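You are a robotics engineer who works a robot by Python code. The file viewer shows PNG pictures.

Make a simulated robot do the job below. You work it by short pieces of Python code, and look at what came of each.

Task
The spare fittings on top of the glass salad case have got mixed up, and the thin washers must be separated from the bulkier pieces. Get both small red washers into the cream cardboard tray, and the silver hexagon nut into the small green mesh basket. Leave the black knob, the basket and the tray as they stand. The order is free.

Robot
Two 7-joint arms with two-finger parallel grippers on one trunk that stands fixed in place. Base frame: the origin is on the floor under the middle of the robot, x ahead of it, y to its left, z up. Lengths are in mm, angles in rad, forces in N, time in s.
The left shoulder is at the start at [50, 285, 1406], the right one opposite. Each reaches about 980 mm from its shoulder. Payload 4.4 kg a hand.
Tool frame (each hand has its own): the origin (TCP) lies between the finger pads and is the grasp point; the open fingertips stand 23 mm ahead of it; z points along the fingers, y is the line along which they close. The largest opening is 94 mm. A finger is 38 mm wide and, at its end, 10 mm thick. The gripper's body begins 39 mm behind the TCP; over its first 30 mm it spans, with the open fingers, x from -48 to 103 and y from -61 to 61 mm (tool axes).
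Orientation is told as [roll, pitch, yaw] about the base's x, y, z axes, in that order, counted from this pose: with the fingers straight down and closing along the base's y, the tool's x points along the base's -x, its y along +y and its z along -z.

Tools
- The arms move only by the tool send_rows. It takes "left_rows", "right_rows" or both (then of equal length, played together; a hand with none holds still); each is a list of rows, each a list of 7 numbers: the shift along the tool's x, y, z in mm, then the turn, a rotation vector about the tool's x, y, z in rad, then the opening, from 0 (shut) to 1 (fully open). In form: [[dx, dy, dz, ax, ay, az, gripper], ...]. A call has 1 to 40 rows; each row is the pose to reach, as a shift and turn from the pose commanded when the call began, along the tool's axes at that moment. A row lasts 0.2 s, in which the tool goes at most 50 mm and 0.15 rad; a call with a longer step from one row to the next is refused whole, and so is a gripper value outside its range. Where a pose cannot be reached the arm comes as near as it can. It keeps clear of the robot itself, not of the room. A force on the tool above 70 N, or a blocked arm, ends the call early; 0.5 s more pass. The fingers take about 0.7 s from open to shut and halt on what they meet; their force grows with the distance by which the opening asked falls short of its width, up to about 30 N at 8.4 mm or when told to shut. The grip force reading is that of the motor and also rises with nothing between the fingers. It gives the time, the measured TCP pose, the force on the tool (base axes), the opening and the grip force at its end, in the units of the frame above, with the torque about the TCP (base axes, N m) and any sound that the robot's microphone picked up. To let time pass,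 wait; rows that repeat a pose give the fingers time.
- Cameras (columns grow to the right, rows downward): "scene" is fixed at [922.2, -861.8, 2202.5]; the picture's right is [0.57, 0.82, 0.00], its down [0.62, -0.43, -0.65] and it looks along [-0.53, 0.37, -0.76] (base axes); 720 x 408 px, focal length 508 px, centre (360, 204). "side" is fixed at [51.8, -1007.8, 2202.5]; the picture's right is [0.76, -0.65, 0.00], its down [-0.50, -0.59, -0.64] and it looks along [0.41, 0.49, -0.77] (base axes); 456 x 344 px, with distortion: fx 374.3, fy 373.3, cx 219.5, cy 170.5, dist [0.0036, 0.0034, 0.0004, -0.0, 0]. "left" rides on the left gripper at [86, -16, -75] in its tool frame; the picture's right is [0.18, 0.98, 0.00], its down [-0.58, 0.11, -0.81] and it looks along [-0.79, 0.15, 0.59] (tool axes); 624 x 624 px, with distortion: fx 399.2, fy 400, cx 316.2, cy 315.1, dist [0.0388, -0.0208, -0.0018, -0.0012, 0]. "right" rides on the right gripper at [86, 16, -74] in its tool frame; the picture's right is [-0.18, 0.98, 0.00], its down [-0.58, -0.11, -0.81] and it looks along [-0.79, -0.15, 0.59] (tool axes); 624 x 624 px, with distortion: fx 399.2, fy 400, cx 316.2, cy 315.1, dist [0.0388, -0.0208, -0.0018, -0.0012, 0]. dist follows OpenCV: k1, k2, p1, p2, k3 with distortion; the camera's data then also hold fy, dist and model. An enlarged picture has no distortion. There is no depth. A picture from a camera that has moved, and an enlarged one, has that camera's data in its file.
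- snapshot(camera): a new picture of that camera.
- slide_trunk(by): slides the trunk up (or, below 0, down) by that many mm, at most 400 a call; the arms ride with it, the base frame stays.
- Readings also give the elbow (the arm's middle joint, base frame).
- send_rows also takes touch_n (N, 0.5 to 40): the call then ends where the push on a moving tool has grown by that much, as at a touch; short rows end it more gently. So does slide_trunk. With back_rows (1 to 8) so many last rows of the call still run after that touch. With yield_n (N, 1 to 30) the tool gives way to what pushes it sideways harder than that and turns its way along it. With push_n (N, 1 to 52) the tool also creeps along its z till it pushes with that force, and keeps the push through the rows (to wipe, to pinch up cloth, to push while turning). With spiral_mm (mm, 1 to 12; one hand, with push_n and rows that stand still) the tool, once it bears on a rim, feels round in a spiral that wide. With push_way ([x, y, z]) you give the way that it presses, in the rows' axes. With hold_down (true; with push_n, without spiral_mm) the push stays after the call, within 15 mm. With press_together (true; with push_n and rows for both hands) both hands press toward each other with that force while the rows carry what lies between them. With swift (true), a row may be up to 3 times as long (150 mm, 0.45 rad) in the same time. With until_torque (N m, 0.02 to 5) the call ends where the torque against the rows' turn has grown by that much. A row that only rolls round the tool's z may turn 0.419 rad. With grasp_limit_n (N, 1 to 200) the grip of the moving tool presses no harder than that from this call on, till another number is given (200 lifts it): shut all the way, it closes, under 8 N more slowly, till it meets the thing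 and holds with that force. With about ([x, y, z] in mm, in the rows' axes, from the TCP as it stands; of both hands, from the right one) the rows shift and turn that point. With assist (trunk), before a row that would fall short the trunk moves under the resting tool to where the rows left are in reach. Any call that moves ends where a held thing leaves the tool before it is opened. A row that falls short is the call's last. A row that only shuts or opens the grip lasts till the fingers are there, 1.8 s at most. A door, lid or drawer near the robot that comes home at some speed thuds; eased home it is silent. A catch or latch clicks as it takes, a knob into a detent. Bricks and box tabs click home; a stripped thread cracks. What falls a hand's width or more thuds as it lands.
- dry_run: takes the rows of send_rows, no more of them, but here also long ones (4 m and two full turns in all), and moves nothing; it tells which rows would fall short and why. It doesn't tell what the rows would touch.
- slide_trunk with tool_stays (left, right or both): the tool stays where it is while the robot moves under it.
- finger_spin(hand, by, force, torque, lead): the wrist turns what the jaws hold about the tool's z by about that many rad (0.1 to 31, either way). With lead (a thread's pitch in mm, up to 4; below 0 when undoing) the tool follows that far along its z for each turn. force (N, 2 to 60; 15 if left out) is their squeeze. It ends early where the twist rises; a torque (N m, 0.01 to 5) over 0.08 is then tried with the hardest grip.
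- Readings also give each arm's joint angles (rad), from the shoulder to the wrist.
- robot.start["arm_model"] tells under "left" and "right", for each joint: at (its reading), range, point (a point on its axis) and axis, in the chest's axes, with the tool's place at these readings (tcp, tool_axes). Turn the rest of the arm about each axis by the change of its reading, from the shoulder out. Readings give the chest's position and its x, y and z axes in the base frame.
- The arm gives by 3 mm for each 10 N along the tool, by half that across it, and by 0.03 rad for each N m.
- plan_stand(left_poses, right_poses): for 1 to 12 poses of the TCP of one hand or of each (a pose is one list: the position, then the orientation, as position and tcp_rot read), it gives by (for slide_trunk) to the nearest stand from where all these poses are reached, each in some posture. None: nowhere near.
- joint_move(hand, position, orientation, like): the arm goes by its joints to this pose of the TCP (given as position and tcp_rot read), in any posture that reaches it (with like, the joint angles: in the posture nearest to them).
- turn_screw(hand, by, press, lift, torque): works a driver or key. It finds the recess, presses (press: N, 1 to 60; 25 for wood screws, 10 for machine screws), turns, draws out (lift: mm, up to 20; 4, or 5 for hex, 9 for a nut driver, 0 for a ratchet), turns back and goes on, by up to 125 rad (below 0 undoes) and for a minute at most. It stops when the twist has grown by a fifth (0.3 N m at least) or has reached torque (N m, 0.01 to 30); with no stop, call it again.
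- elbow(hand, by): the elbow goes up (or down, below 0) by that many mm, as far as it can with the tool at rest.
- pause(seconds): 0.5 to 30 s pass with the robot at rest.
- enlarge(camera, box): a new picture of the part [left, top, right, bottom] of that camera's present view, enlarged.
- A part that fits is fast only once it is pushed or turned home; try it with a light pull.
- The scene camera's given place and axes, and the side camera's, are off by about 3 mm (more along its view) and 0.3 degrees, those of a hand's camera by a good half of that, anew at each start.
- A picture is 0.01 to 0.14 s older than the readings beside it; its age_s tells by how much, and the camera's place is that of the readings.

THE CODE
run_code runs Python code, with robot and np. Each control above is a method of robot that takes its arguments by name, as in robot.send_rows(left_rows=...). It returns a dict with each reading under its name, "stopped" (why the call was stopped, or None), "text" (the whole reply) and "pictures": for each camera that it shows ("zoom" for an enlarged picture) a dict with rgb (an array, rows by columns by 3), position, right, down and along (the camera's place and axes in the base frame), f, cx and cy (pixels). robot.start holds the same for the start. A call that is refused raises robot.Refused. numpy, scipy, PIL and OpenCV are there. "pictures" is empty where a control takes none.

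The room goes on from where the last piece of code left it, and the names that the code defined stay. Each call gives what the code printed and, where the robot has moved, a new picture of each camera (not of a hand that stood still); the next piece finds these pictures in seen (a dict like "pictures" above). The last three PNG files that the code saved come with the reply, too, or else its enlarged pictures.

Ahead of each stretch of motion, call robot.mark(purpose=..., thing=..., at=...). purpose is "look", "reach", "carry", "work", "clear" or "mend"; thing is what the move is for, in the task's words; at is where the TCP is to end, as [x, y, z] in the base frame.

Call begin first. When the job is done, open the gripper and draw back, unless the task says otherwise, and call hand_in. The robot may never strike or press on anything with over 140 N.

Request:
begin()

```text
The code runs in /workdir/runs/start0.
time_s: 0.0
left_position: [427.4, -60.0, 1673.8]
left_tcp_rot: [-0.001, -0.003, -0.001]
left_ft_force: [0.9, 0.2, -0.4]
left_wrist_torque: [-0.02, 0.02, -0.04]
left_gripper_width: 94.4
left_grasp_force: 0.1
left_joint angles: [2.47, 0.105, -1.639, 1.335, -0.698, 1.791, -1.84]
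left_elbow: [312.6, 309.9, 1732.3]
right_position: [370.7, -459.2, 1637.3]
right_tcp_rot: [-0.002, -0.001, 0.0]
right_ft_force: [-0.2, 0.3, 0.3]
right_wrist_torque: [0.01, 0.01, 0.0]
right_gripper_width: 94.0
right_grasp_force: 0.1
right_joint angles: [0.183, 2.255, 0.358, 1.815, -0.742, 1.848, -2.71]
right_elbow: [19.8, -604.0, 1678.9]
trunk travel left (down, up): [-485.0, 79.0]
chest position: [0.7, -0.6, 1406.2]
chest axes: [[1.0, 0.0, 0.0], [0.0, 1.0, 0.0], [0.0, 0.0, 1.0]]
at 0 s; pictures: scene, right, left, side
```

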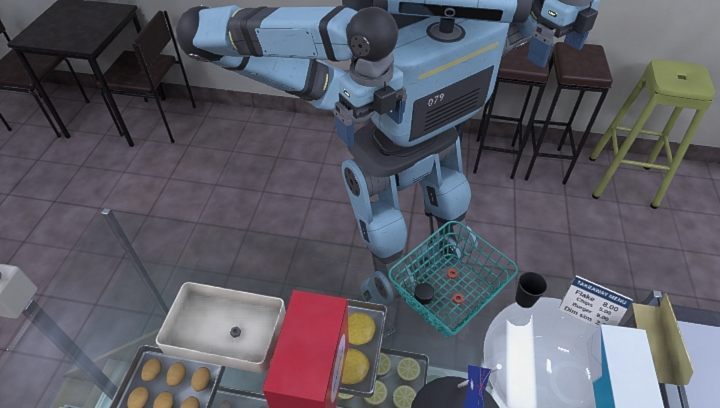

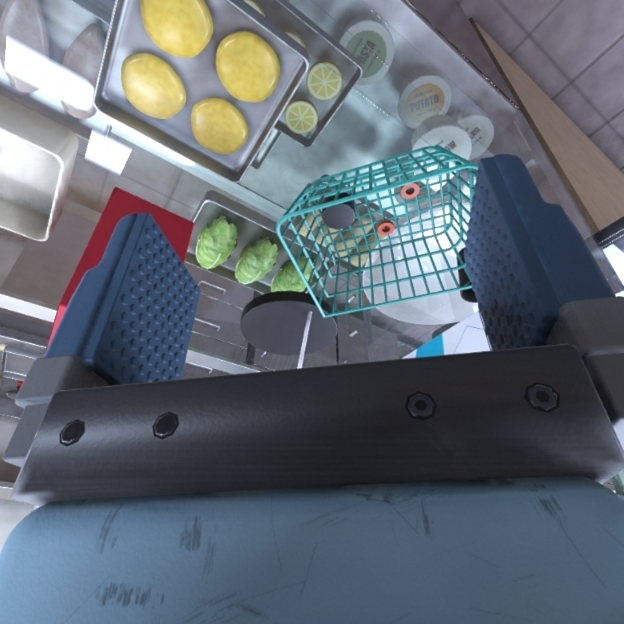

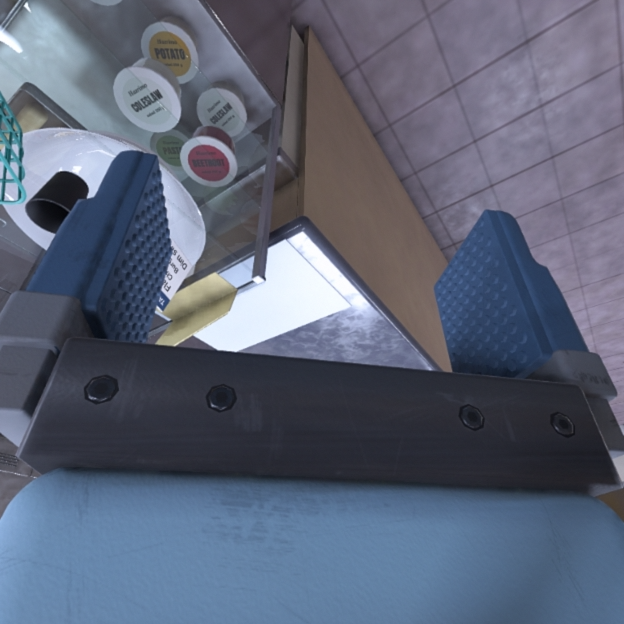

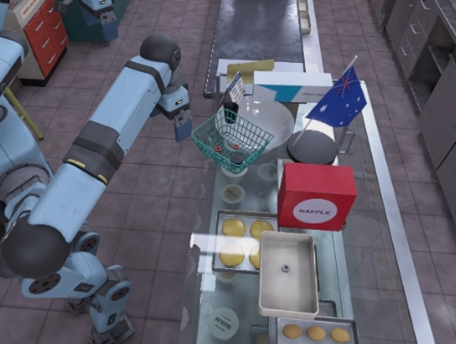

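```python
from PIL import Image
import pickle
print(robot.start.keys())
for k,v in robot.start['pictures'].items():
    print(k,{a:b for a,b in v.items() if a!='rgb'})
print(robot.start['arm_model'])
Z={}
def enl(name,cam,box):
    r=robot.enlarge(camera=cam,box=box)
    p=r['pictures']['zoom']; Z[name]=p
    Image.fromarray(p['rgb']).save(name+'.png')
    print(name,p['rgb'].shape,{a:b for a,b in p.items() if a!='rgb'})
    return p
enl('sc_b','scene',[380,205,530,345]);enl('si_b','side',[185,95,285,185]);enl('r_b','right',[270,130,490,330])
```

```text
dict_keys(['stopped', 'text', 'time_s', 'left_position', 'left_tcp_rot', 'left_ft_force', 'left_wrist_torque', 'left_gripper_width', 'left_grasp_force', 'left_joint angles', 'left_elbow', 'right_position', 'right_tcp_rot', 'right_ft_force', 'right_wrist_torque', 'right_gripper_width', 'right_grasp_force', 'right_joint angles', 'right_elbow', 'trunk travel left (down, up)', 'chest position', 'chest axes', 'pictures', 'arm_model'])
scene {'position': array([ 922.2, -861.8, 2202.5]), 'right': array([0.5739, 0.819 , 0.    ]), 'down': array([ 0.6202, -0.4346, -0.653 ]), 'along': array([-0.5348,  0.3747, -0.7574]), 'f': 508.3, 'cx': 360.0, 'cy': 204.0, 'age_s': 0.04}
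right {'position': array([ 284.4, -441.1, 1711.3]), 'right': array([0.1843, 0.9828, 0.0011]), 'down': array([ 0.5811, -0.1099,  0.8063]), 'along': array([ 0.7927, -0.1479, -0.5914]), 'f': 399.2, 'cx': 316.2, 'cy': 315.1, 'fy': 400.0, 'dist': array([ 0.0388, -0.0208, -0.0018, -0.0012,  0.    ]), 'model': 'radial', 'age_s': 0.045}
left {'position': array([ 341.9,  -77.2, 1748. ]), 'right': array([-0.1856,  0.9826, -0.0014]), 'down': array([0.5804, 0.1108, 0.8068]), 'along': array([ 0.7929,  0.1489, -0.5908]), 'f': 399.2, 'cx': 316.2, 'cy': 315.1, 'fy': 400.0, 'dist': array([ 0.0388, -0.0208, -0.0018, -0.0012,  0.    ]), 'model': 'radial', 'age_s': 0.023}
side {'position': array([   51.8, -1007.8,  2202.5]), 'right': array([ 0.7631, -0.6463,  0.    ]), 'down': array([-0.498 , -0.588 , -0.6374]), 'along': array([ 0.412 ,  0.4864, -0.7705]), 'f': 374.3, 'cx': 219.5, 'cy': 170.5, 'fy': 373.3, 'dist': array([ 0.0036,  0.0034,  0.0004, -0.    ,  0.    ]), 'model': 'radial', 'age_s': 0.036}
{'left': {'at': [2.46947, 0.10472, -1.63904, 1.33483, -0.69883, 1.79036, -1.8401], 'range': [[-1.15192, 2.96706], [-0.40143, 2.56563], [-2.56563, 2.56563], [0.03491, 2.51327], [-2.86234, 2.86234], [-2.00713, 2.00713], [-3.00197, 3.00197]], 'point': [[50.0, 209.4, 0.0], [50.0, 285.0, 0.0], [128.0, 298.2, 98.0], [312.5, 309.1, 327.6], [357.2, 195.4, 370.7], [427.9, -60.3, 430.6], [428.0, -60.4, 375.6]], 'axis': [[0.0, -1.0, 0.0], [-0.7825, 0.0, 0.6227], [-0.6193, -0.1046, -0.7782], [0.7762, 0.0679, -0.6268], [-0.2599, 0.9403, -0.22], [0.9638, 0.2666, 0.0009], [-0.0014, 0.0018, 1.0]], 'slides': [False, False, False, False, False, False, False], 'tcp': [428.1, -60.6, 268.6], 'tool_axes': [[-1.0, -0.0005, -0.0014], [-0.0005, 1.0, -0.0018], [0.0014, -0.0018, -1.0]]}, 'right': {'at': [0.18274, 2.25584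, 0.35832, 1.81479, -0.74124, 1.8483, -2.70997], 'range': [[-1.15192, 2.96706], [-0.40143, 2.56563], [-2.56563, 2.56563], [0.03491, 2.51327], [-2.86234, 2.86234], [-2.00713, 2.00713], [-3.00197, 3.00197]], 'point': [[50.0, -209.4, 0.0], [50.0, -285.0, 0.0], [35.5, -382.6, 78.4], [19.1, -605.8, 270.0], [132.9, -568.3, 319.3], [370.5, -458.8, 393.9], [370.5, -458.8, 338.9]], 'axis': [[0.0, -1.0, 0.0], [-0.9833, 0.0, -0.1818], [-0.115, -0.7744, 0.6221], [-0.4767, 0.5925, 0.6494], [0.8735, 0.4024, 0.2741], [-0.4185, 0.9082, 0.0001], [0.0, 0.0001, -1.0]], 'slides': [False, False, False, False, False, False, False], 'tcp': [370.5, -458.8, 231.9], 'tool_axes': [[-1.0, -0.0001, 0.0], [-0.0001, 1.0, 0.0001], [0.0, 0.0001, -1.0]]}}
sc_b (408, 720, 3) {'position': array([ 922.2, -861.8, 2202.5]), 'right': array([0.5739, 0.819 , 0.    ]), 'down': array([ 0.6202, -0.4346, -0.653 ]), 'along': array([-0.5348,  0.3747, -0.7574]), 'f': 1481.5, 'cx': 83.1, 'cy': -2.9, 'age_s': 0.04}
si_b (347, 456, 3) {'position': array([   51.8, -1007.8,  2202.5]), 'right': array([ 0.7631, -0.6463,  0.    ]), 'down': array([-0.498 , -0.588 , -0.6374]), 'along': array([ 0.412 ,  0.4864, -0.7705]), 'f': 1437.9, 'cx': 168.3, 'cy': 290.8, 'age_s': 0.036}
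r_b (624, 624, 3) {'position': array([ 284.4, -441.1, 1711.3]), 'right': array([0.1843, 0.9828, 0.0011]), 'down': array([ 0.5811, -0.1099,  0.8063]), 'along': array([ 0.7927, -0.1479, -0.5914]), 'f': 1136.7, 'cx': 131.3, 'cy': 551.1, 'age_s': 0.045}
at 0 s; pictures: sc_b.png, si_b.png, r_b.png
```

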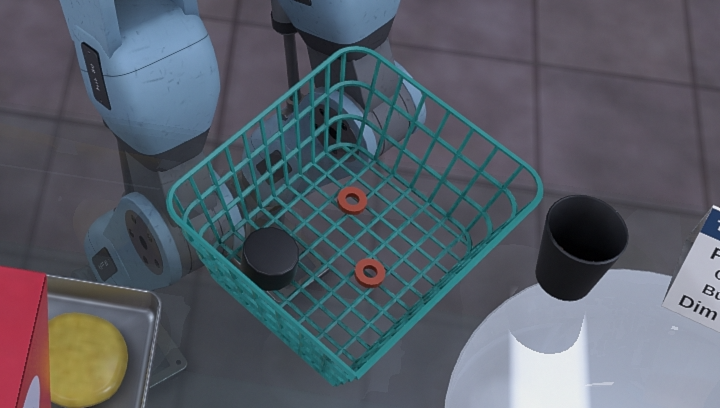

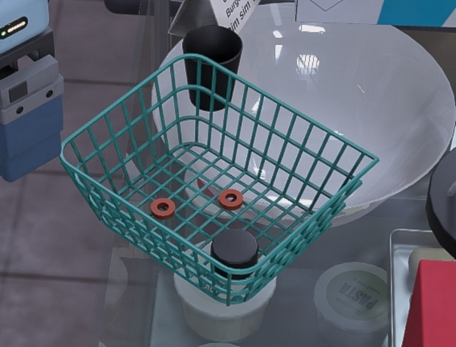

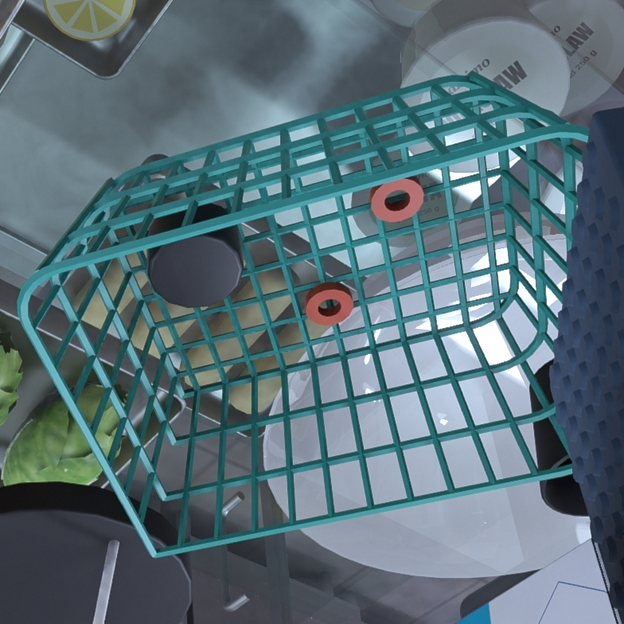

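```python
enl('sc_t','scene',[140,265,360,390]);enl('si_t','side',[245,222,345,322]);enl('sc_n','scene',[205,315,265,349])
```

```text
sc_t (408, 720, 3) {'position': array([ 922.2, -861.8, 2202.5]), 'right': array([0.5739, 0.819 , 0.    ]), 'down': array([ 0.6202, -0.4346, -0.653 ]), 'along': array([-0.5348,  0.3747, -0.7574]), 'f': 1659.2, 'cx': 719.0, 'cy': -199.1, 'age_s': 0.04}
si_t (347, 456, 3) {'position': array([   51.8, -1007.8,  2202.5]), 'right': array([ 0.7631, -0.6463,  0.    ]), 'down': array([-0.498 , -0.588 , -0.6374]), 'along': array([ 0.412 ,  0.4864, -0.7705]), 'f': 1296.1, 'cx': -33.3, 'cy': -178.9, 'age_s': 0.036}
sc_n (408, 720, 3) {'position': array([ 922.2, -861.8, 2202.5]), 'right': array([0.5739, 0.819 , 0.    ]), 'down': array([ 0.6202, -0.4346, -0.653 ]), 'along': array([-0.5348,  0.3747, -0.7574]), 'f': 6100.1, 'cx': 1860.0, 'cy': -1332.0, 'age_s': 0.04}
at 0 s; pictures: sc_t.png, si_t.png, sc_n.png
```

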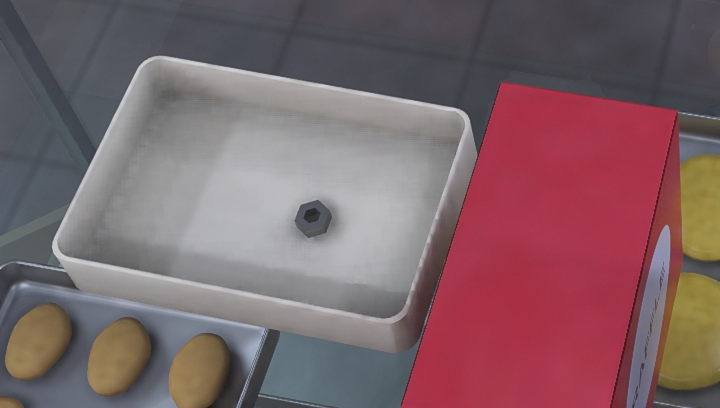

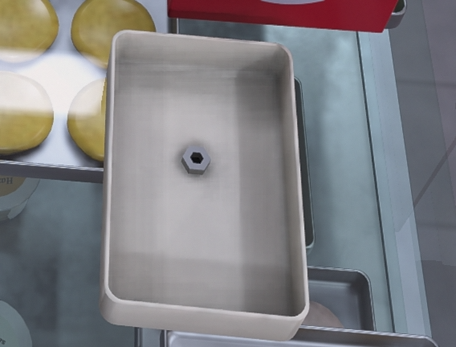

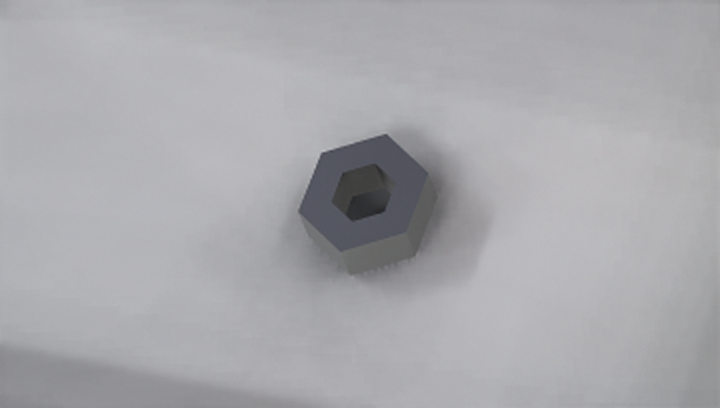

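```python
import cv2
np.set_printoptions(precision=2,suppress=True,linewidth=150)
for k,v in robot.start['pictures'].items(): Z[k+'0']=v
def ray(p,uv):
    if isinstance(p,str): p=Z[p]
    f=p['f'];fy=p.get('fy',f)
    if 'dist' in p:
        K=np.array([[f,0,p['cx']],[0,fy,p['cy']],[0,0,1]])
        x,y=cv2.undistortPoints(np.array([[uv]],float),K,np.array(p['dist']))[0,0]
    else: x=(uv[0]-p['cx'])/f;y=(uv[1]-p['cy'])/fy
    d=p['along']+x*p['right']+y*p['down']
    return np.array(p['position']),d/np.linalg.norm(d)
def tri(*obs):
    A=np.zeros((3,3));b=np.zeros(3);R=[]
    for p,uv in obs:
        o,d=ray(p,uv);M=np.eye(3)-np.outer(d,d);A+=M;b+=M@o;R.append((o,M))
    x=np.linalg.solve(A,b)
    return x,[round(float(np.linalg.norm(M@(x-o))),1) for o,M in R]
def onz(p,uv,z):
    o,d=ray(p,uv);return o+d*(z-o[2])/d[2]
def proj(p,X):
    if isinstance(p,str): p=Z[p]
    d=np.array(X)-p['position'];x=d@p['right']/(d@p['along']);y=d@p['down']/(d@p['along'])
    if 'dist' in p:
        k1,k2,p1,p2,k3=p['dist'];r=x*x+y*y;s=1+k1*r+k2*r*r
        x,y=x*s+2*p1*x*y+p2*(r+2*x*x),y*s+p1*(r+2*y*y)+2*p2*x*y
    return np.array([p['cx']+p['f']*x,p['cy']+p.get('fy',p['f'])*y])
print('w1',tri(('sc_b',(352,198)),('si_b',(162,206)),('r_b',(397,200))))
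print('w2',tri(('sc_b',(370,271)),('si_b',(231,197)),('r_b',(329,305))))
print('knob',tri(('sc_b',(271,250)),('si_b',(235,246)),('r_b',(195,268))))
print('nut',tri(('sc_n',(363,193)),('si_t',(196,157))))
for n,a,b in [('trayA',(154,58),(104,297)),('trayB',(467,110),(116,33)),('trayC',(401,318),(288,47)),('trayD',(56,255),(303,316))]:
    print(n,tri(('sc_t',a),('si_t',b)))
print('bk near-left',tri(('sc_b',(356,47)),('si_b',(62,152))))
print('bk 2',tri(('sc_b',(543,189)),('si_b',(189,55))))
print('bk 3',tri(('sc_b',(357,372)),('si_b',(378,159)),('r_b',(155,555))))
print('bk 4',tri(('sc_b',(169,203)),('si_b',(239,274)),('r_b',(24,297))))
print('red', tri(('scene0',(293,291)),('side0',(278,194))), tri(('scene0',(347,299)),('side0',(285,163))))
print('cup',tri(('sc_b',(587,230)),('si_b',(213,46))))
enl('sc_w','scene',[425,262,495,310]);enl('si_f','side',[260,40,390,200]);enl('r_w','right',[365,170,435,245])
```

```text
w1 (array([ 569.59, -390.41, 1341.95]), [1.0, 3.1, 2.6])
w2 (array([ 619.18, -418.75, 1341.34]), [1.0, 2.8, 2.1])
knob (array([ 575.97, -470.29, 1357.21]), [1.7, 3.1, 2.1])
nut (array([ 436.06, -803.31, 1341.74]), [2.4, 2.4])
trayA (array([ 308.3 , -837.26, 1370.17]), [3.1, 3.1])
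trayB (array([ 447.11, -705.93, 1376.07]), [3.3, 3.3])
trayC (array([ 534.27, -794.37, 1375.2 ]), [3.5, 3.5])
trayD (array([ 395.32, -927.94, 1371.95]), [2.7, 2.7])
bk near-left (array([ 505.72, -341.59, 1405.86]), [1.7, 1.7])
bk 2 (array([ 659.28, -317.09, 1400.97]), [0.3, 0.3])
bk 3 (array([ 689.03, -506.76, 1409.86]), [2.2, 4.3, 2.6])
bk 4 (array([ 532.18, -524.51, 1408.  ]), [1.9, 5.5, 4.6])
red (array([ 499.78, -698.36, 1475.99]), [2.6, 2.6]) (array([ 572.82, -644.16, 1492.25]), [2.4, 2.4])
cup (array([ 693.1 , -308.83, 1387.38]), [1.2, 1.2])
sc_w (408, 720, 3) {'position': array([ 922.2, -861.8, 2202.5]), 'right': array([0.57, 0.82, 0.  ]), 'down': array([ 0.62, -0.43, -0.65]), 'along': array([-0.53,  0.37, -0.76]), 'f': 4320.9, 'cx': -490.0, 'cy': -493.0, 'age_s': 0.04}
si_f (347, 456, 3) {'position': array([   51.8, -1007.8,  2202.5]), 'right': array([ 0.76, -0.65,  0.  ]), 'down': array([-0.5 , -0.59, -0.64]), 'along': array([ 0.41,  0.49, -0.77]), 'f': 809.3, 'cx': -0.0, 'cy': 282.9, 'age_s': 0.036}
r_w (624, 624, 3) {'position': array([ 284.4, -441.1, 1711.3]), 'right': array([0.18, 0.98, 0.  ]), 'down': array([ 0.58, -0.11,  0.81]), 'along': array([ 0.79, -0.15, -0.59]), 'f': 3356.4, 'cx': -389.9, 'cy': 1209.1, 'age_s': 0.045}
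at 0 s; pictures: sc_w.png, si_f.png, r_w.png
```

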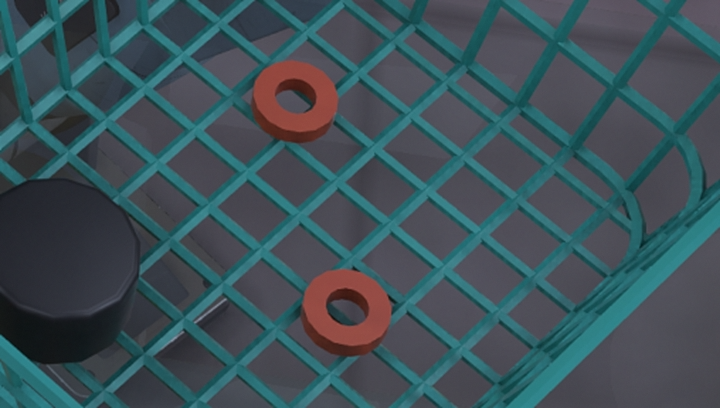

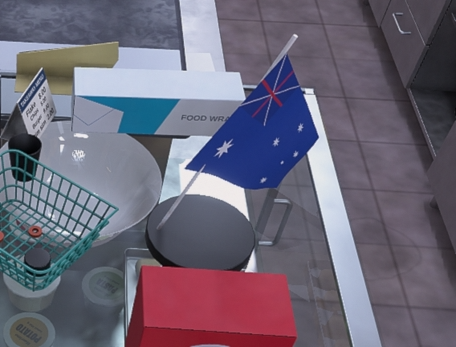

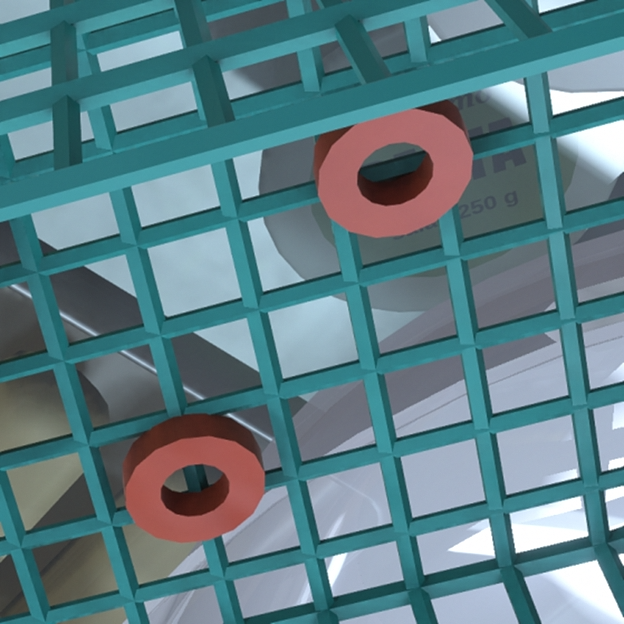

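```python
enl('sc_g','scene',[300,50,440,160]);enl('si_g','side',[140,70,220,150]);enl('sc_gl','scene',[500,0,630,75])
```

```text
sc_g (408, 720, 3) {'position': array([ 922.2, -861.8, 2202.5]), 'right': array([0.57, 0.82, 0.  ]), 'down': array([ 0.62, -0.43, -0.65]), 'along': array([-0.53,  0.37, -0.76]), 'f': 1885.5, 'cx': 322.9, 'cy': 571.2, 'age_s': 0.04}
si_g (347, 456, 3) {'position': array([   51.8, -1007.8,  2202.5]), 'right': array([ 0.76, -0.65,  0.  ]), 'down': array([-0.5 , -0.59, -0.64]), 'along': array([ 0.41,  0.49, -0.77]), 'f': 1617.8, 'cx': 398.6, 'cy': 435.7, 'age_s': 0.036}
sc_gl (408, 720, 3) {'position': array([ 922.2, -861.8, 2202.5]), 'right': array([0.57, 0.82, 0.  ]), 'down': array([ 0.62, -0.43, -0.65]), 'along': array([-0.53,  0.37, -0.76]), 'f': 2765.4, 'cx': -755.2, 'cy': 1109.8, 'age_s': 0.04}
at 0 s; pictures: sc_g.png, si_g.png, sc_gl.png
```

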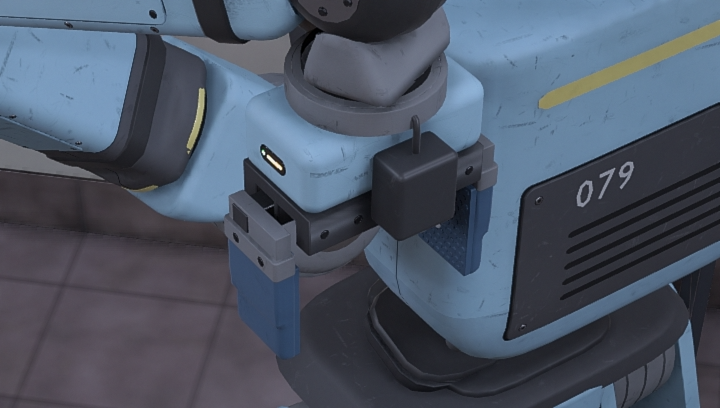

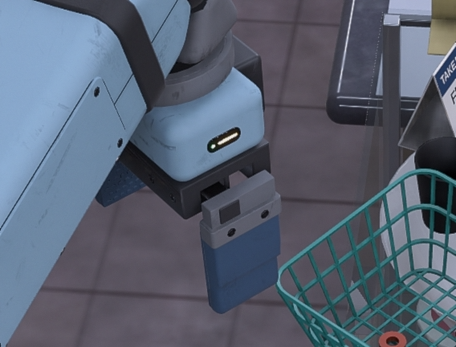

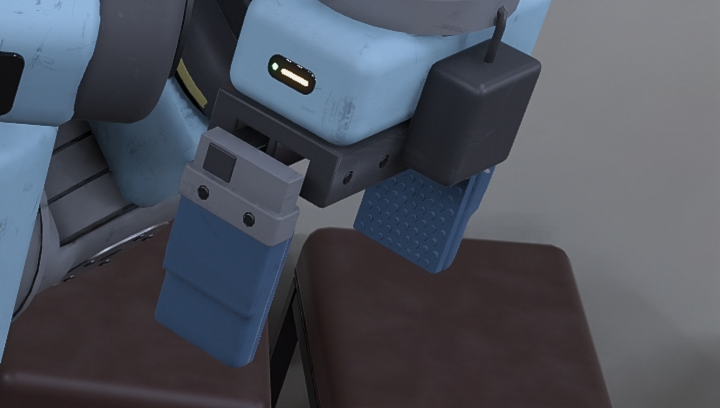

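```python
from scipy.spatial.transform import Rotation as Rot
R0=np.diag([-1.,1,-1])
def Rm(rpy): return Rot.from_euler('xyz',rpy).as_matrix()@R0
P0=np.array(robot.start['right_position']);Rr=Rm(robot.start['right_tcp_rot'])
def tool(X): return Rr.T@(X-P0)
print('tip corners',tool(tri(('sc_g',(287,359)),('si_g',(276,283)))[0]),tool(tri(('sc_g',(240,318)),('si_g',(218,313)))[0]))
print('rail top',tool(tri(('sc_g',(307,220)),('si_g',(269,142)))[0]),tool(tri(('sc_g',(245,161)),('si_g',(181,189)))[0]))
def ontool(p,uv,ax,val):
    o,d=ray(p,uv);o=tool(o);d=Rr.T@d
    return o+d*(val-o[ax])/d[ax]
for uv in [(394,177),(457,153),(397,241),(455,217)]: print('box',ontool('sc_g',uv,0,-48))
for uv in [(50,388),(575,346),(15,498),(620,478)]: print('rail',ontool('right0',uv,0,26),ontool('right0',uv,2,-39))
for uv in [(148,213),(480,158),(128,215),(518,156),(199,290),(466,250)]: print('tips',ontool('right0',uv,2,23))
print(proj('sc_g',P0+Rr@[86,16,-74]),proj('si_g',P0+Rr@[86,16,-74]))
def top(p,z,x0,x1,y0,y1,s=3):
    if isinstance(p,str): p=Z[p]
    xs=np.arange(x1,x0,-1/s);ys=np.arange(y1,y0,-1/s)
    X,Y=np.meshgrid(xs,ys,indexing='ij');P=np.stack([X,Y,np.full_like(X,z)],-1)
    uv=proj(p,P)
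    im=cv2.remap(p['rgb'],uv[0].astype('f4'),uv[1].astype('f4'),cv2.INTER_LINEAR)
    for x in range(int(np.ceil(x0/50)*50),int(x1),50):
        r=int((x1-x)*s);cv2.line(im,(0,r),(im.shape[1],r),(255,255,0),1);cv2.putText(im,str(x),(0,r-2),0,0.4,(255,255,0))
    for y in range(int(np.ceil(y0/50)*50),int(y1),50):
        c=int((y1-y)*s);cv2.line(im,(c,0),(c,im.shape[0]),(255,255,0),1);cv2.putText(im,str(y),(c+2,12),0,0.4,(255,255,0))
    return im
Image.fromarray(np.hstack([top(p,1406,480,720,-550,-290,2.4) for p in ['sc_b','si_b','r_b']])).save('t1.png')
Image.fromarray(np.hstack([top(p,1337,480,720,-550,-290,2.4) for p in ['sc_b','si_b','r_b']])).save('t2.png')
Image.fromarray(np.hstack([top(p,1374,280,560,-960,-680,2.4) for p in ['sc_t','si_t']])).save('t3.png')
```

```text
tip corners [-17.61 -50.42  29.91] [ 18.78 -51.17  29.13]
rail top [-25.97 -43.57 -54.05] [ 25.02 -41.68 -52.36]
box [-48.   -13.85 -78.74]
box [-48.    19.33 -76.75]
box [-48.   -10.96 -43.59]
box [-48.    20.62 -42.18]
rail [ 26.   -45.09 -39.28] [ 25.52 -45.59 -39.  ]
rail [ 26.    47.93 -40.81] [ 22.74  49.55 -39.  ]
rail [ 26.   -42.73 -58.93] [ -52.97 -122.3   -39.  ]
rail [ 26.    46.22 -60.38] [-67.75  90.22 -39.  ]
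tips [ 16.95 -46.43  23.  ]
tips [17.33 49.75 23.  ]
tips [ 17.31 -52.74  23.  ]
tips [15.97 59.52 23.  ]
tips [-19.72 -46.49  23.  ]
tips [-17.    50.02  23.  ]
[273.16  15.13] [ -5.92 144.49]
at 0 s; pictures: t1.png, t2.png, t3.png
```

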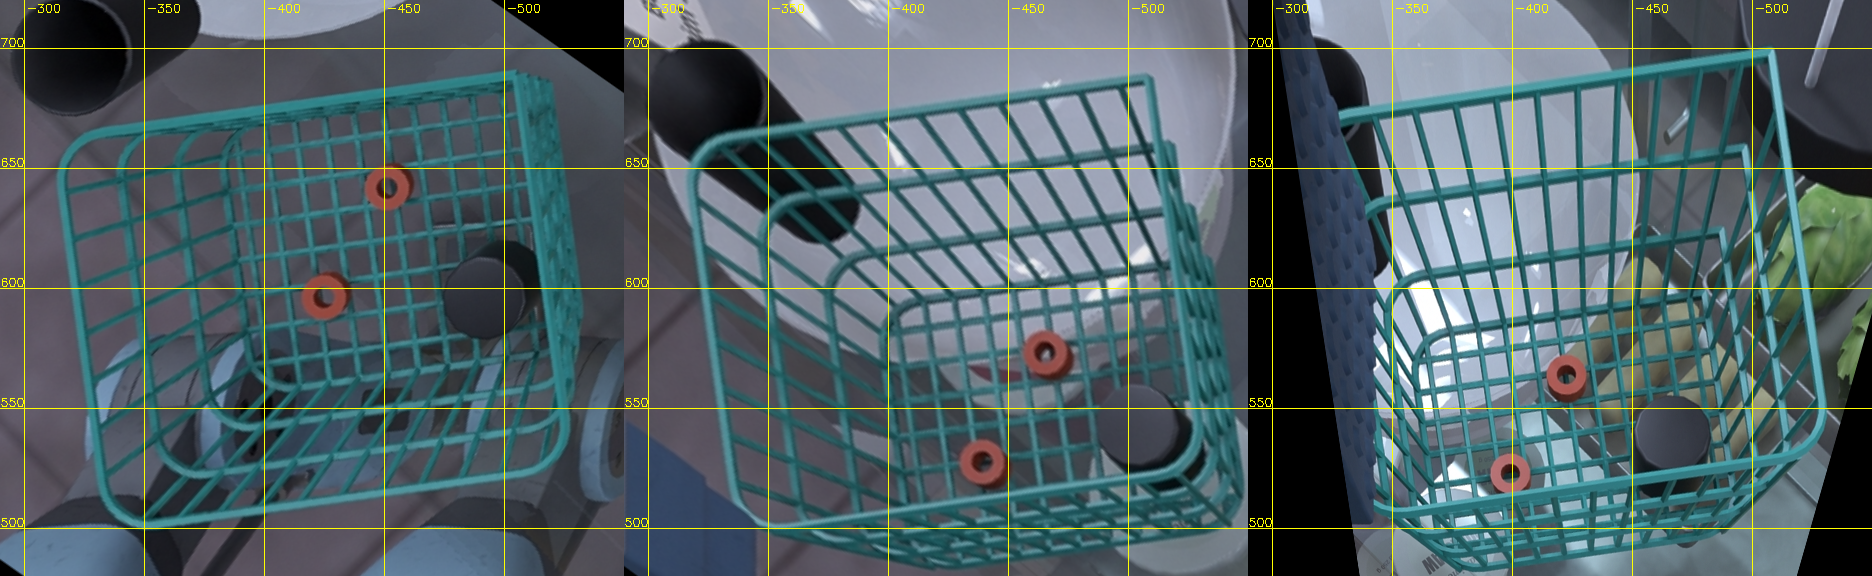

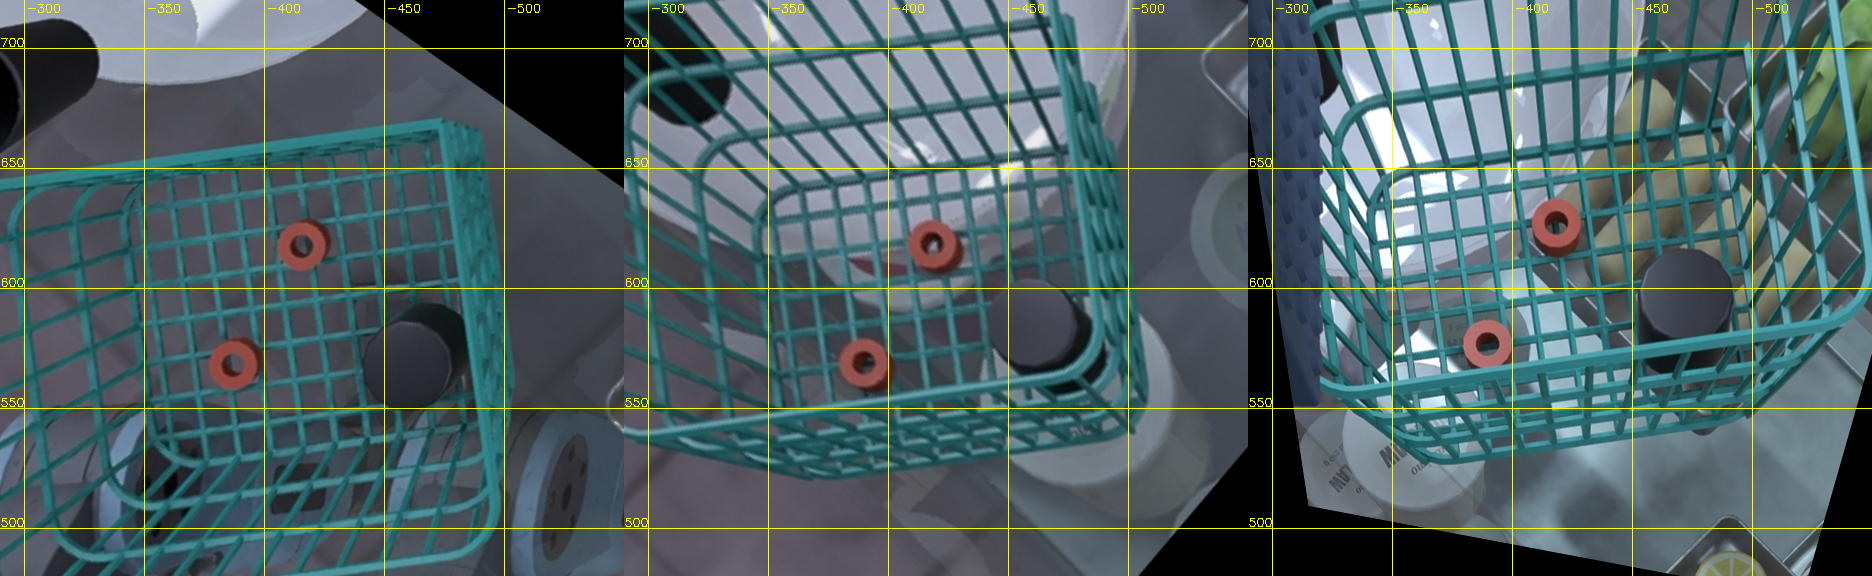

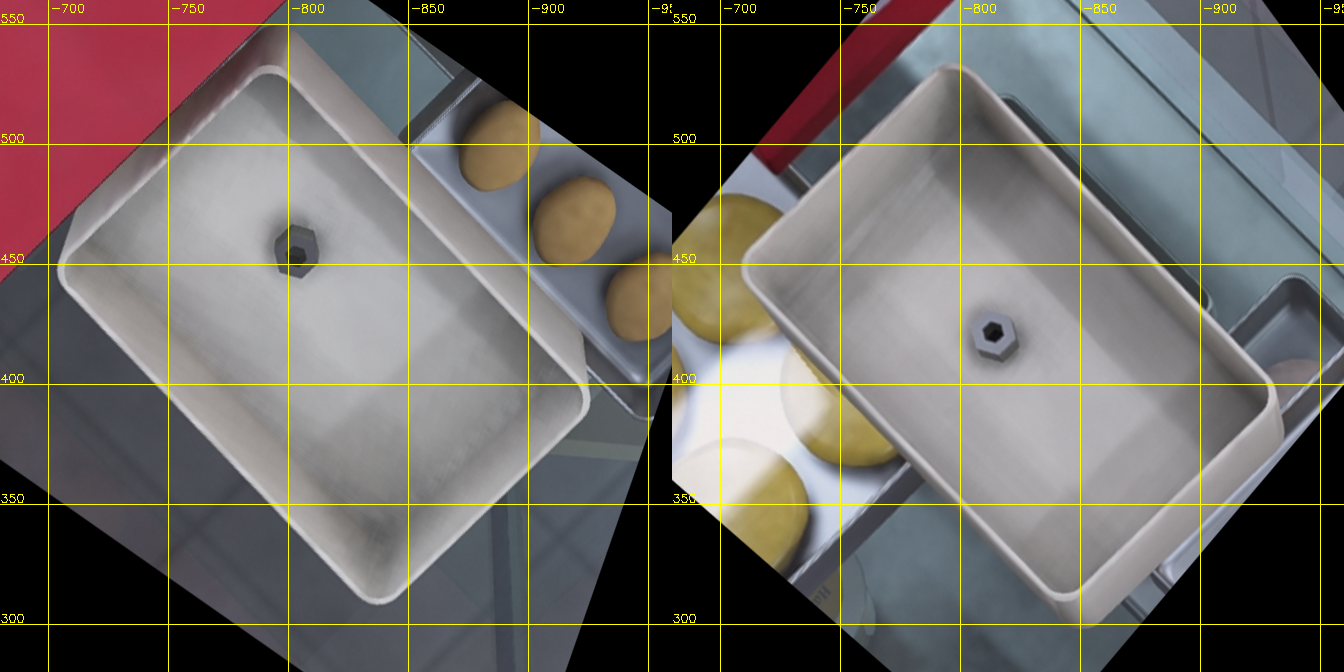

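```python
V=np.array([onz('sc_n',uv,1345) for uv in [(387,134),(428,174),(407,232),(341,252),(299,212),(321,153)]])
c=V.mean(0);print(c,np.linalg.norm(V-c,axis=1),np.degrees(np.arctan2((V-c)[:,1],(V-c)[:,0])))
for dz in (7,8,9,10): print(dz,proj('sc_n',V[3]-[0,0,dz]))
cmd={'p':P0.copy(),'R':Rr.copy()}
def rows_for(poses):
    out=[]
    for p,yaw,g in poses:
        R=Rm([0,0,yaw])
        out.append([*map(float,cmd['R'].T@(np.array(p)-cmd['p'])),*map(float,Rot.from_matrix(cmd['R'].T@R).as_rotvec()),float(g)])
    return out
rad=np.radians
for yb,yt in [(8.6,-45),(0,-45)]:
    r=robot.dry_run(right_rows=rows_for([([571,-389,1460],rad(yb),.4),([571,-389,1362],rad(yb),.4),([571,-389,1470],rad(yb),.4),([440,-620,1520],rad(-20),.4),([390,-850,1430],rad(yt),.4),([390,-850,1360],rad(yt),.4),([436,-802,1360],rad(yt),.4),([440,-620,1520],rad(-20),.4),([620,-418,1460],rad(yb),.4),([620,-418,1362],rad(yb),.4)]))
    print(r['text'])
enl('sc_r','scene',[230,280,400,408]);enl('si_r','side',[265,150,375,240])
```

```text
[ 437.34 -801.06 1345.  ] [ 9.99  9.82 10.    9.96  9.9  10.09] [ 133.5    73.36   14.43  -46.02 -106.13 -165.88]
7 [349.34 273.03]
8 [350.57 276.01]
9 [351.8  278.97]
10 [353.02 281.94]
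every row is in reach
every row is in reach
sc_r (408, 720, 3) {'position': array([ 922.2, -861.8, 2202.5]), 'right': array([0.57, 0.82, 0.  ]), 'down': array([ 0.62, -0.43, -0.65]), 'along': array([-0.53,  0.37, -0.76]), 'f': 1620.3, 'cx': 503.4, 'cy': -242.2, 'age_s': 0.04}
si_r (347, 456, 3) {'position': array([   51.8, -1007.8,  2202.5]), 'right': array([ 0.76, -0.65,  0.  ]), 'down': array([-0.5 , -0.59, -0.64]), 'along': array([ 0.41,  0.49, -0.77]), 'f': 1437.9, 'cx': -157.9, 'cy': 79.0, 'age_s': 0.036}
at 0 s; pictures: scene, side, sc_r.png, si_r.png
```

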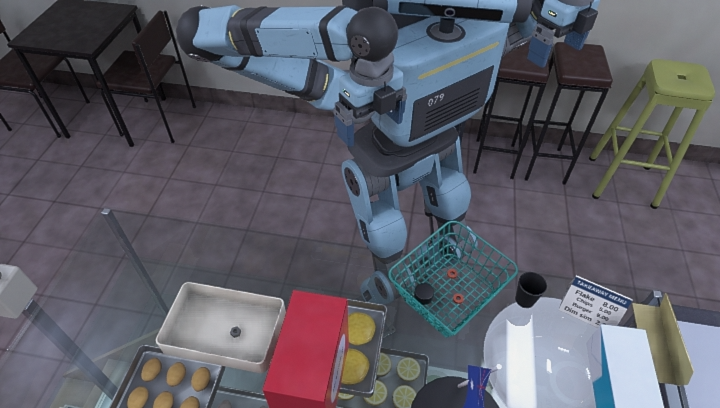

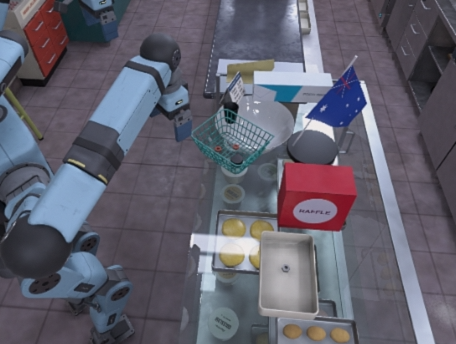

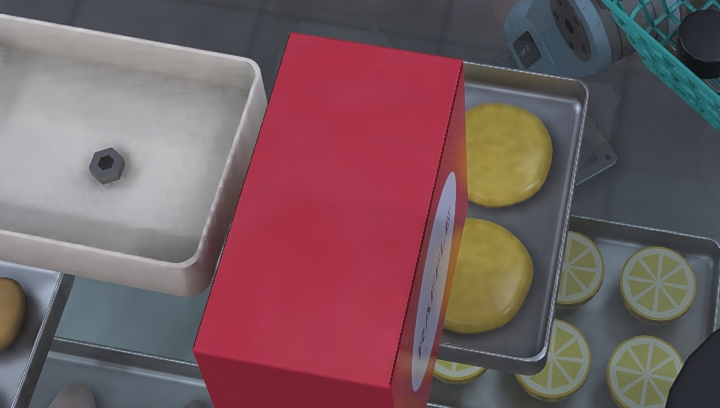

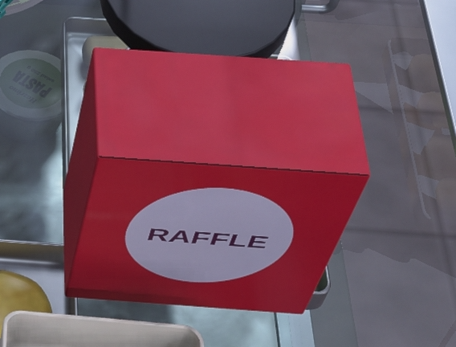

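```python
for a,b in [((292,33),(99,155)),((463,61),(93,48)),((390,387),(351,64)),((194,350),(369,175))]: print(tri(('sc_r',a),('si_r',b)))
from scipy.interpolate import BSpline
cmd['yaw']=0.;cmd['g']=1.
def path(ctrl,yaw,g,step=42,n=None,yr=(0,1),gr=(0,1)):
    C=np.array([cmd['p']]+[np.array(c,float) for c in ctrl]);k=min(3,len(C)-1)
    t=np.r_[[0]*k,np.linspace(0,1,len(C)-k+1),[1]*k]
    Q=BSpline(t,C,k)(np.linspace(0,1,600));s=np.r_[0,np.cumsum(np.linalg.norm(np.diff(Q,axis=0),axis=1))]
    L=s[-1]
    if n is None: n=int(np.ceil(L/step))+3
    v=np.minimum(1,np.minimum((np.arange(n)+.6)/3,(n-np.arange(n)-.6)/3));u=np.cumsum(v)/v.sum()
    out=[]
    for a in u:
        p=np.array([np.interp(a*L,s,Q[:,i]) for i in range(3)])
        ay=np.clip((a-yr[0])/(yr[1]-yr[0]),0,1);ag=np.clip((a-gr[0])/(gr[1]-gr[0]),0,1)
        out.append((p,cmd['yaw']+(yaw-cmd['yaw'])*ay,cmd['g']+(g-cmd['g'])*ag))
    return out
def go(poses,**kw):
    global last
    r=robot.send_rows(right_rows=rows_for(poses),**kw);last=r
    p,yaw,g=poses[-1]
    if r['stopped']:
        cmd.update(p=np.array(r['right_position']),R=Rm(r['right_tcp_rot']),yaw=r['right_tcp_rot'][2],g=g)
    else: cmd.update(p=np.array(p,float),R=Rm([0,0,yaw]),yaw=yaw,g=g)
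    print('\n'.join(l for l in r['text'].split('\n') if not l.startswith('left') and not l.startswith('chest axes')))
    return r
YB=rad(8);G=36/94
ps=path([[480,-420,1610],[571,-389,1530],[571,-389,1450]],YB,G)
d=robot.dry_run(right_rows=rows_for(ps));print(d['text'],len(ps))
if 'every row' in d['text']:
    robot.mark(purpose='reach',thing='first small red washer',at=[571,-389,1362])
    go(ps)
```

```text
(array([ 511.62, -705.95, 1494.28]), [2.4, 2.4])
(array([ 573.37, -643.46, 1492.75]), [1.8, 1.8])
(array([ 688.83, -760.47, 1494.55]), [2.7, 2.7])
(array([ 625.53, -821.95, 1493.81]), [2.5, 2.5])
every row is in reach 11
time_s: 2.6
right_position: [570.2, -388.5, 1447.9]
right_tcp_rot: [0.005, 0.001, 0.14]
right_ft_force: [0.0, -0.4, 0.1]
right_wrist_torque: [-0.01, 0.01, 0.0]
right_gripper_width: 37.1
right_grasp_force: 0.1
right_joint angles: [-0.565, 2.323, 0.668, 1.709, -0.962, 1.452, -2.731]
right_elbow: [220.9, -583.8, 1647.6]
right joints allow a turn about the tool's z of: [5.934, -0.349]
trunk travel left (down, up): [-485.0, 79.0]
chest position: [0.8, -0.8, 1405.9]
at 3 s; pictures: scene, right, side
```

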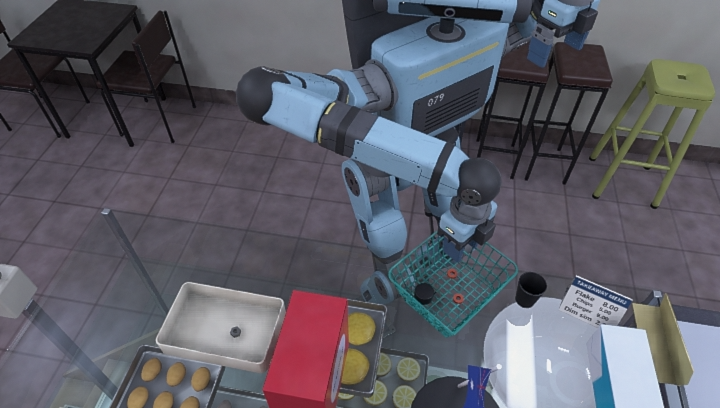

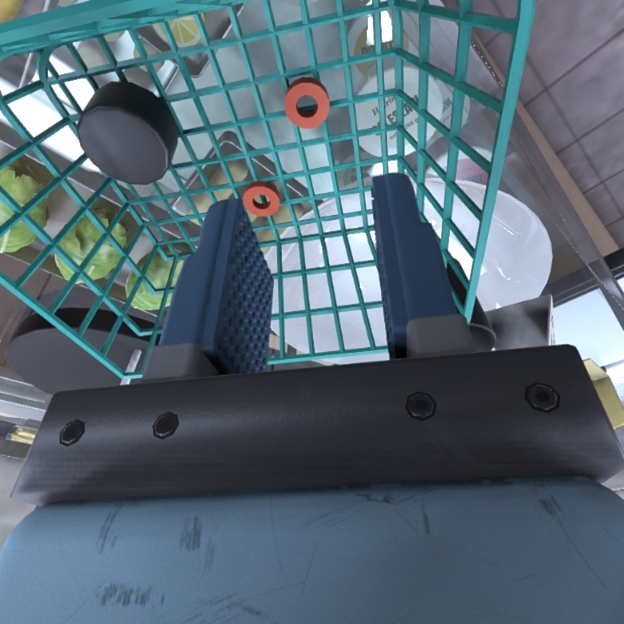

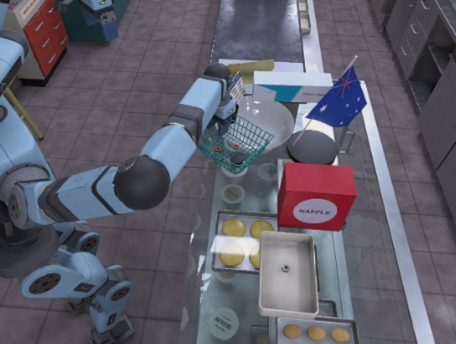

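```python
Z['r1']=seen['right']
enl('r1_w','right',[215,65,375,225]);enl('sc_g1','scene',[400,195,540,315])
```

```text
r1_w (624, 624, 3) {'position': array([ 482.4, -382.6, 1522.8]), 'right': array([0.04, 1.  , 0.  ]), 'down': array([ 0.59, -0.03,  0.81]), 'along': array([ 0.81, -0.03, -0.59]), 'f': 1564.0, 'cx': 394.0, 'cy': 968.5, 'age_s': 0.041}
sc_g1 (408, 720, 3) {'position': array([ 922.2, -861.8, 2202.5]), 'right': array([0.57, 0.82, 0.  ]), 'down': array([ 0.62, -0.43, -0.65]), 'along': array([-0.53,  0.37, -0.76]), 'f': 1728.4, 'cx': -14.0, 'cy': 30.6, 'age_s': 0.036}
at 3 s; pictures: r1_w.png, sc_g1.png
```

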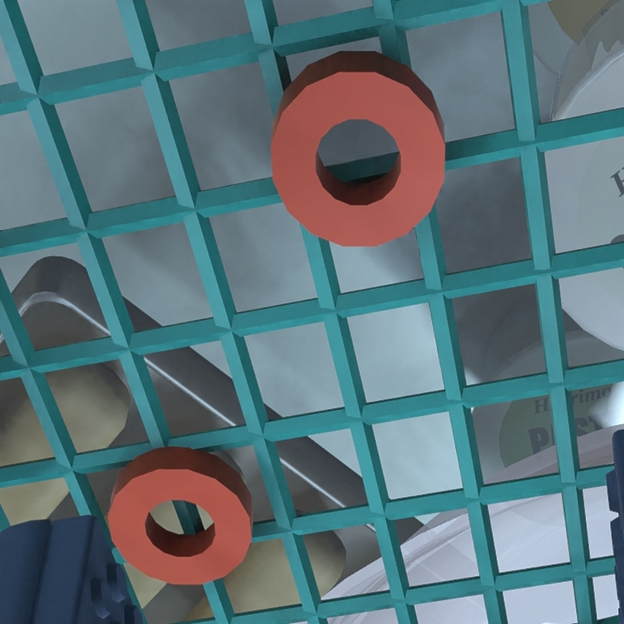

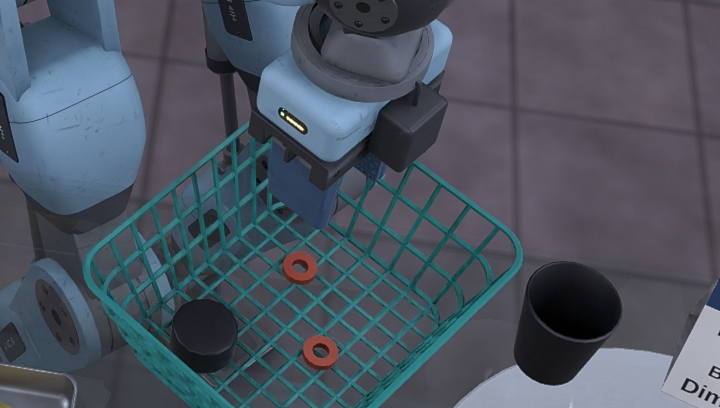

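```python
for n,a,b,c in [('w1',(358.5,163),(395,174),(295,96)),('w2',(181,529),(195,490),(347,307))]:
    print(n,tri(('r1_w',a),('r_w',b)),tri(('r1_w',a),('sc_w',c)),tri(('r1_w',a),('r_w',b),('sc_w',c)))
for z in (1340,1344,1348):
    f=lambda p,a,b:np.linalg.norm(onz(p,a,z)-onz(p,b,z))
    print(z,f('r1_w',(272,158),(445,158)),f('r_w',(317,180),(473,162)),f('sc_w',(252,95),(338,97)),onz('r1_w',(358.5,163),z),onz('r1_w',(181,529),z))
e=onz('r1_w',(358,71),1344)
for dz in (4,5,6,7):print(dz,proj('r1_w',e-[0,0,dz]))
Pn=np.array(last['right_position']);Rn=Rm(last['right_tcp_rot'])
for t in [(-19,-28.5,23),(19,-28.5,23)]: print(proj('sc_g1',Pn+Rn@t))
for t in [(19,-18.5,23),(19,18.5,23),(-19,-18.5,23),(-19,18.5,23)]: print(proj('r1',Pn+Rn@t))
```

```text
w1 (array([ 571.96, -390.12, 1343.24]), [0.3, 0.3]) (array([ 571.3 , -390.25, 1343.58]), [0.5, 0.5]) (array([ 571.39, -390.36, 1343.88]), [0.5, 0.2, 0.5])
w2 (array([ 622.97, -418.34, 1341.71]), [0.2, 0.2]) (array([ 620.6 , -418.37, 1343.83]), [0.7, 0.7]) (array([ 620.7 , -418.47, 1344.07]), [0.7, 0.3, 0.7])
1340 20.035141173813873 20.20038313705408 20.22435915683805 [ 573.38 -390.02 1340.  ] [ 624.07 -418.58 1340.  ]
1344 19.59673545885075 19.98276522014534 20.130565027415038 [ 571.39 -389.85 1344.  ] [ 620.97 -417.79 1344.  ]
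1348 19.15832974388762 19.7651473032366 20.03677089799207 [ 569.4  -389.69 1348.  ] [ 617.87 -417.01 1348.  ]
4 [358.46  53.94]
5 [358.55  49.76]
6 [358.63  45.61]
7 [358.72  41.49]
[315.44 232.62]
[262.03 190.5 ]
[233.45 190.42]
[361.07 169.92]
[269.82 276.82]
[371.05 264.06]
at 3 s; pictures: none, as the robot has not moved
```

```python
go(path([[572,-391,1372]],YB,G,n=5))
Z['r2']=last['pictures'].get('right')
enl('r2_w','right',[205,130,405,330]);enl('sc_g2','scene',[400,205,540,325])
```

```text
time_s: 3.9
right_position: [570.9, -390.3, 1371.4]
right_tcp_rot: [0.005, -0.001, 0.14]
right_ft_force: [-0.1, 0.3, -0.1]
right_wrist_torque: [-0.02, -0.01, 0.02]
right_gripper_width: 37.1
right_grasp_force: 0.1
right_joint angles: [-0.648, 2.297, 0.62, 1.782, -1.038, 1.312, -2.698]
right_elbow: [235.7, -590.3, 1625.9]
right joints allow a turn about the tool's z of: [5.76, -0.349]
trunk travel left (down, up): [-485.0, 79.0]
chest position: [0.7, -0.4, 1405.9]
r2_w (624, 624, 3) {'position': array([ 483.1, -386.3, 1446.1]), 'right': array([0.05, 1.  , 0.01]), 'down': array([ 0.59, -0.03,  0.81]), 'along': array([ 0.81, -0.03, -0.59]), 'f': 1248.4, 'cx': 346.4, 'cy': 574.6, 'age_s': 0.049}
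sc_g2 (408, 720, 3) {'position': array([ 922.2, -861.8, 2202.5]), 'right': array([0.57, 0.82, 0.  ]), 'down': array([ 0.62, -0.43, -0.65]), 'along': array([-0.53,  0.37, -0.76]), 'f': 1728.4, 'cx': -14.0, 'cy': -3.4, 'age_s': 0.044}
at 4 s; pictures: scene, right, side, r2_w.png, sc_g2.png
```

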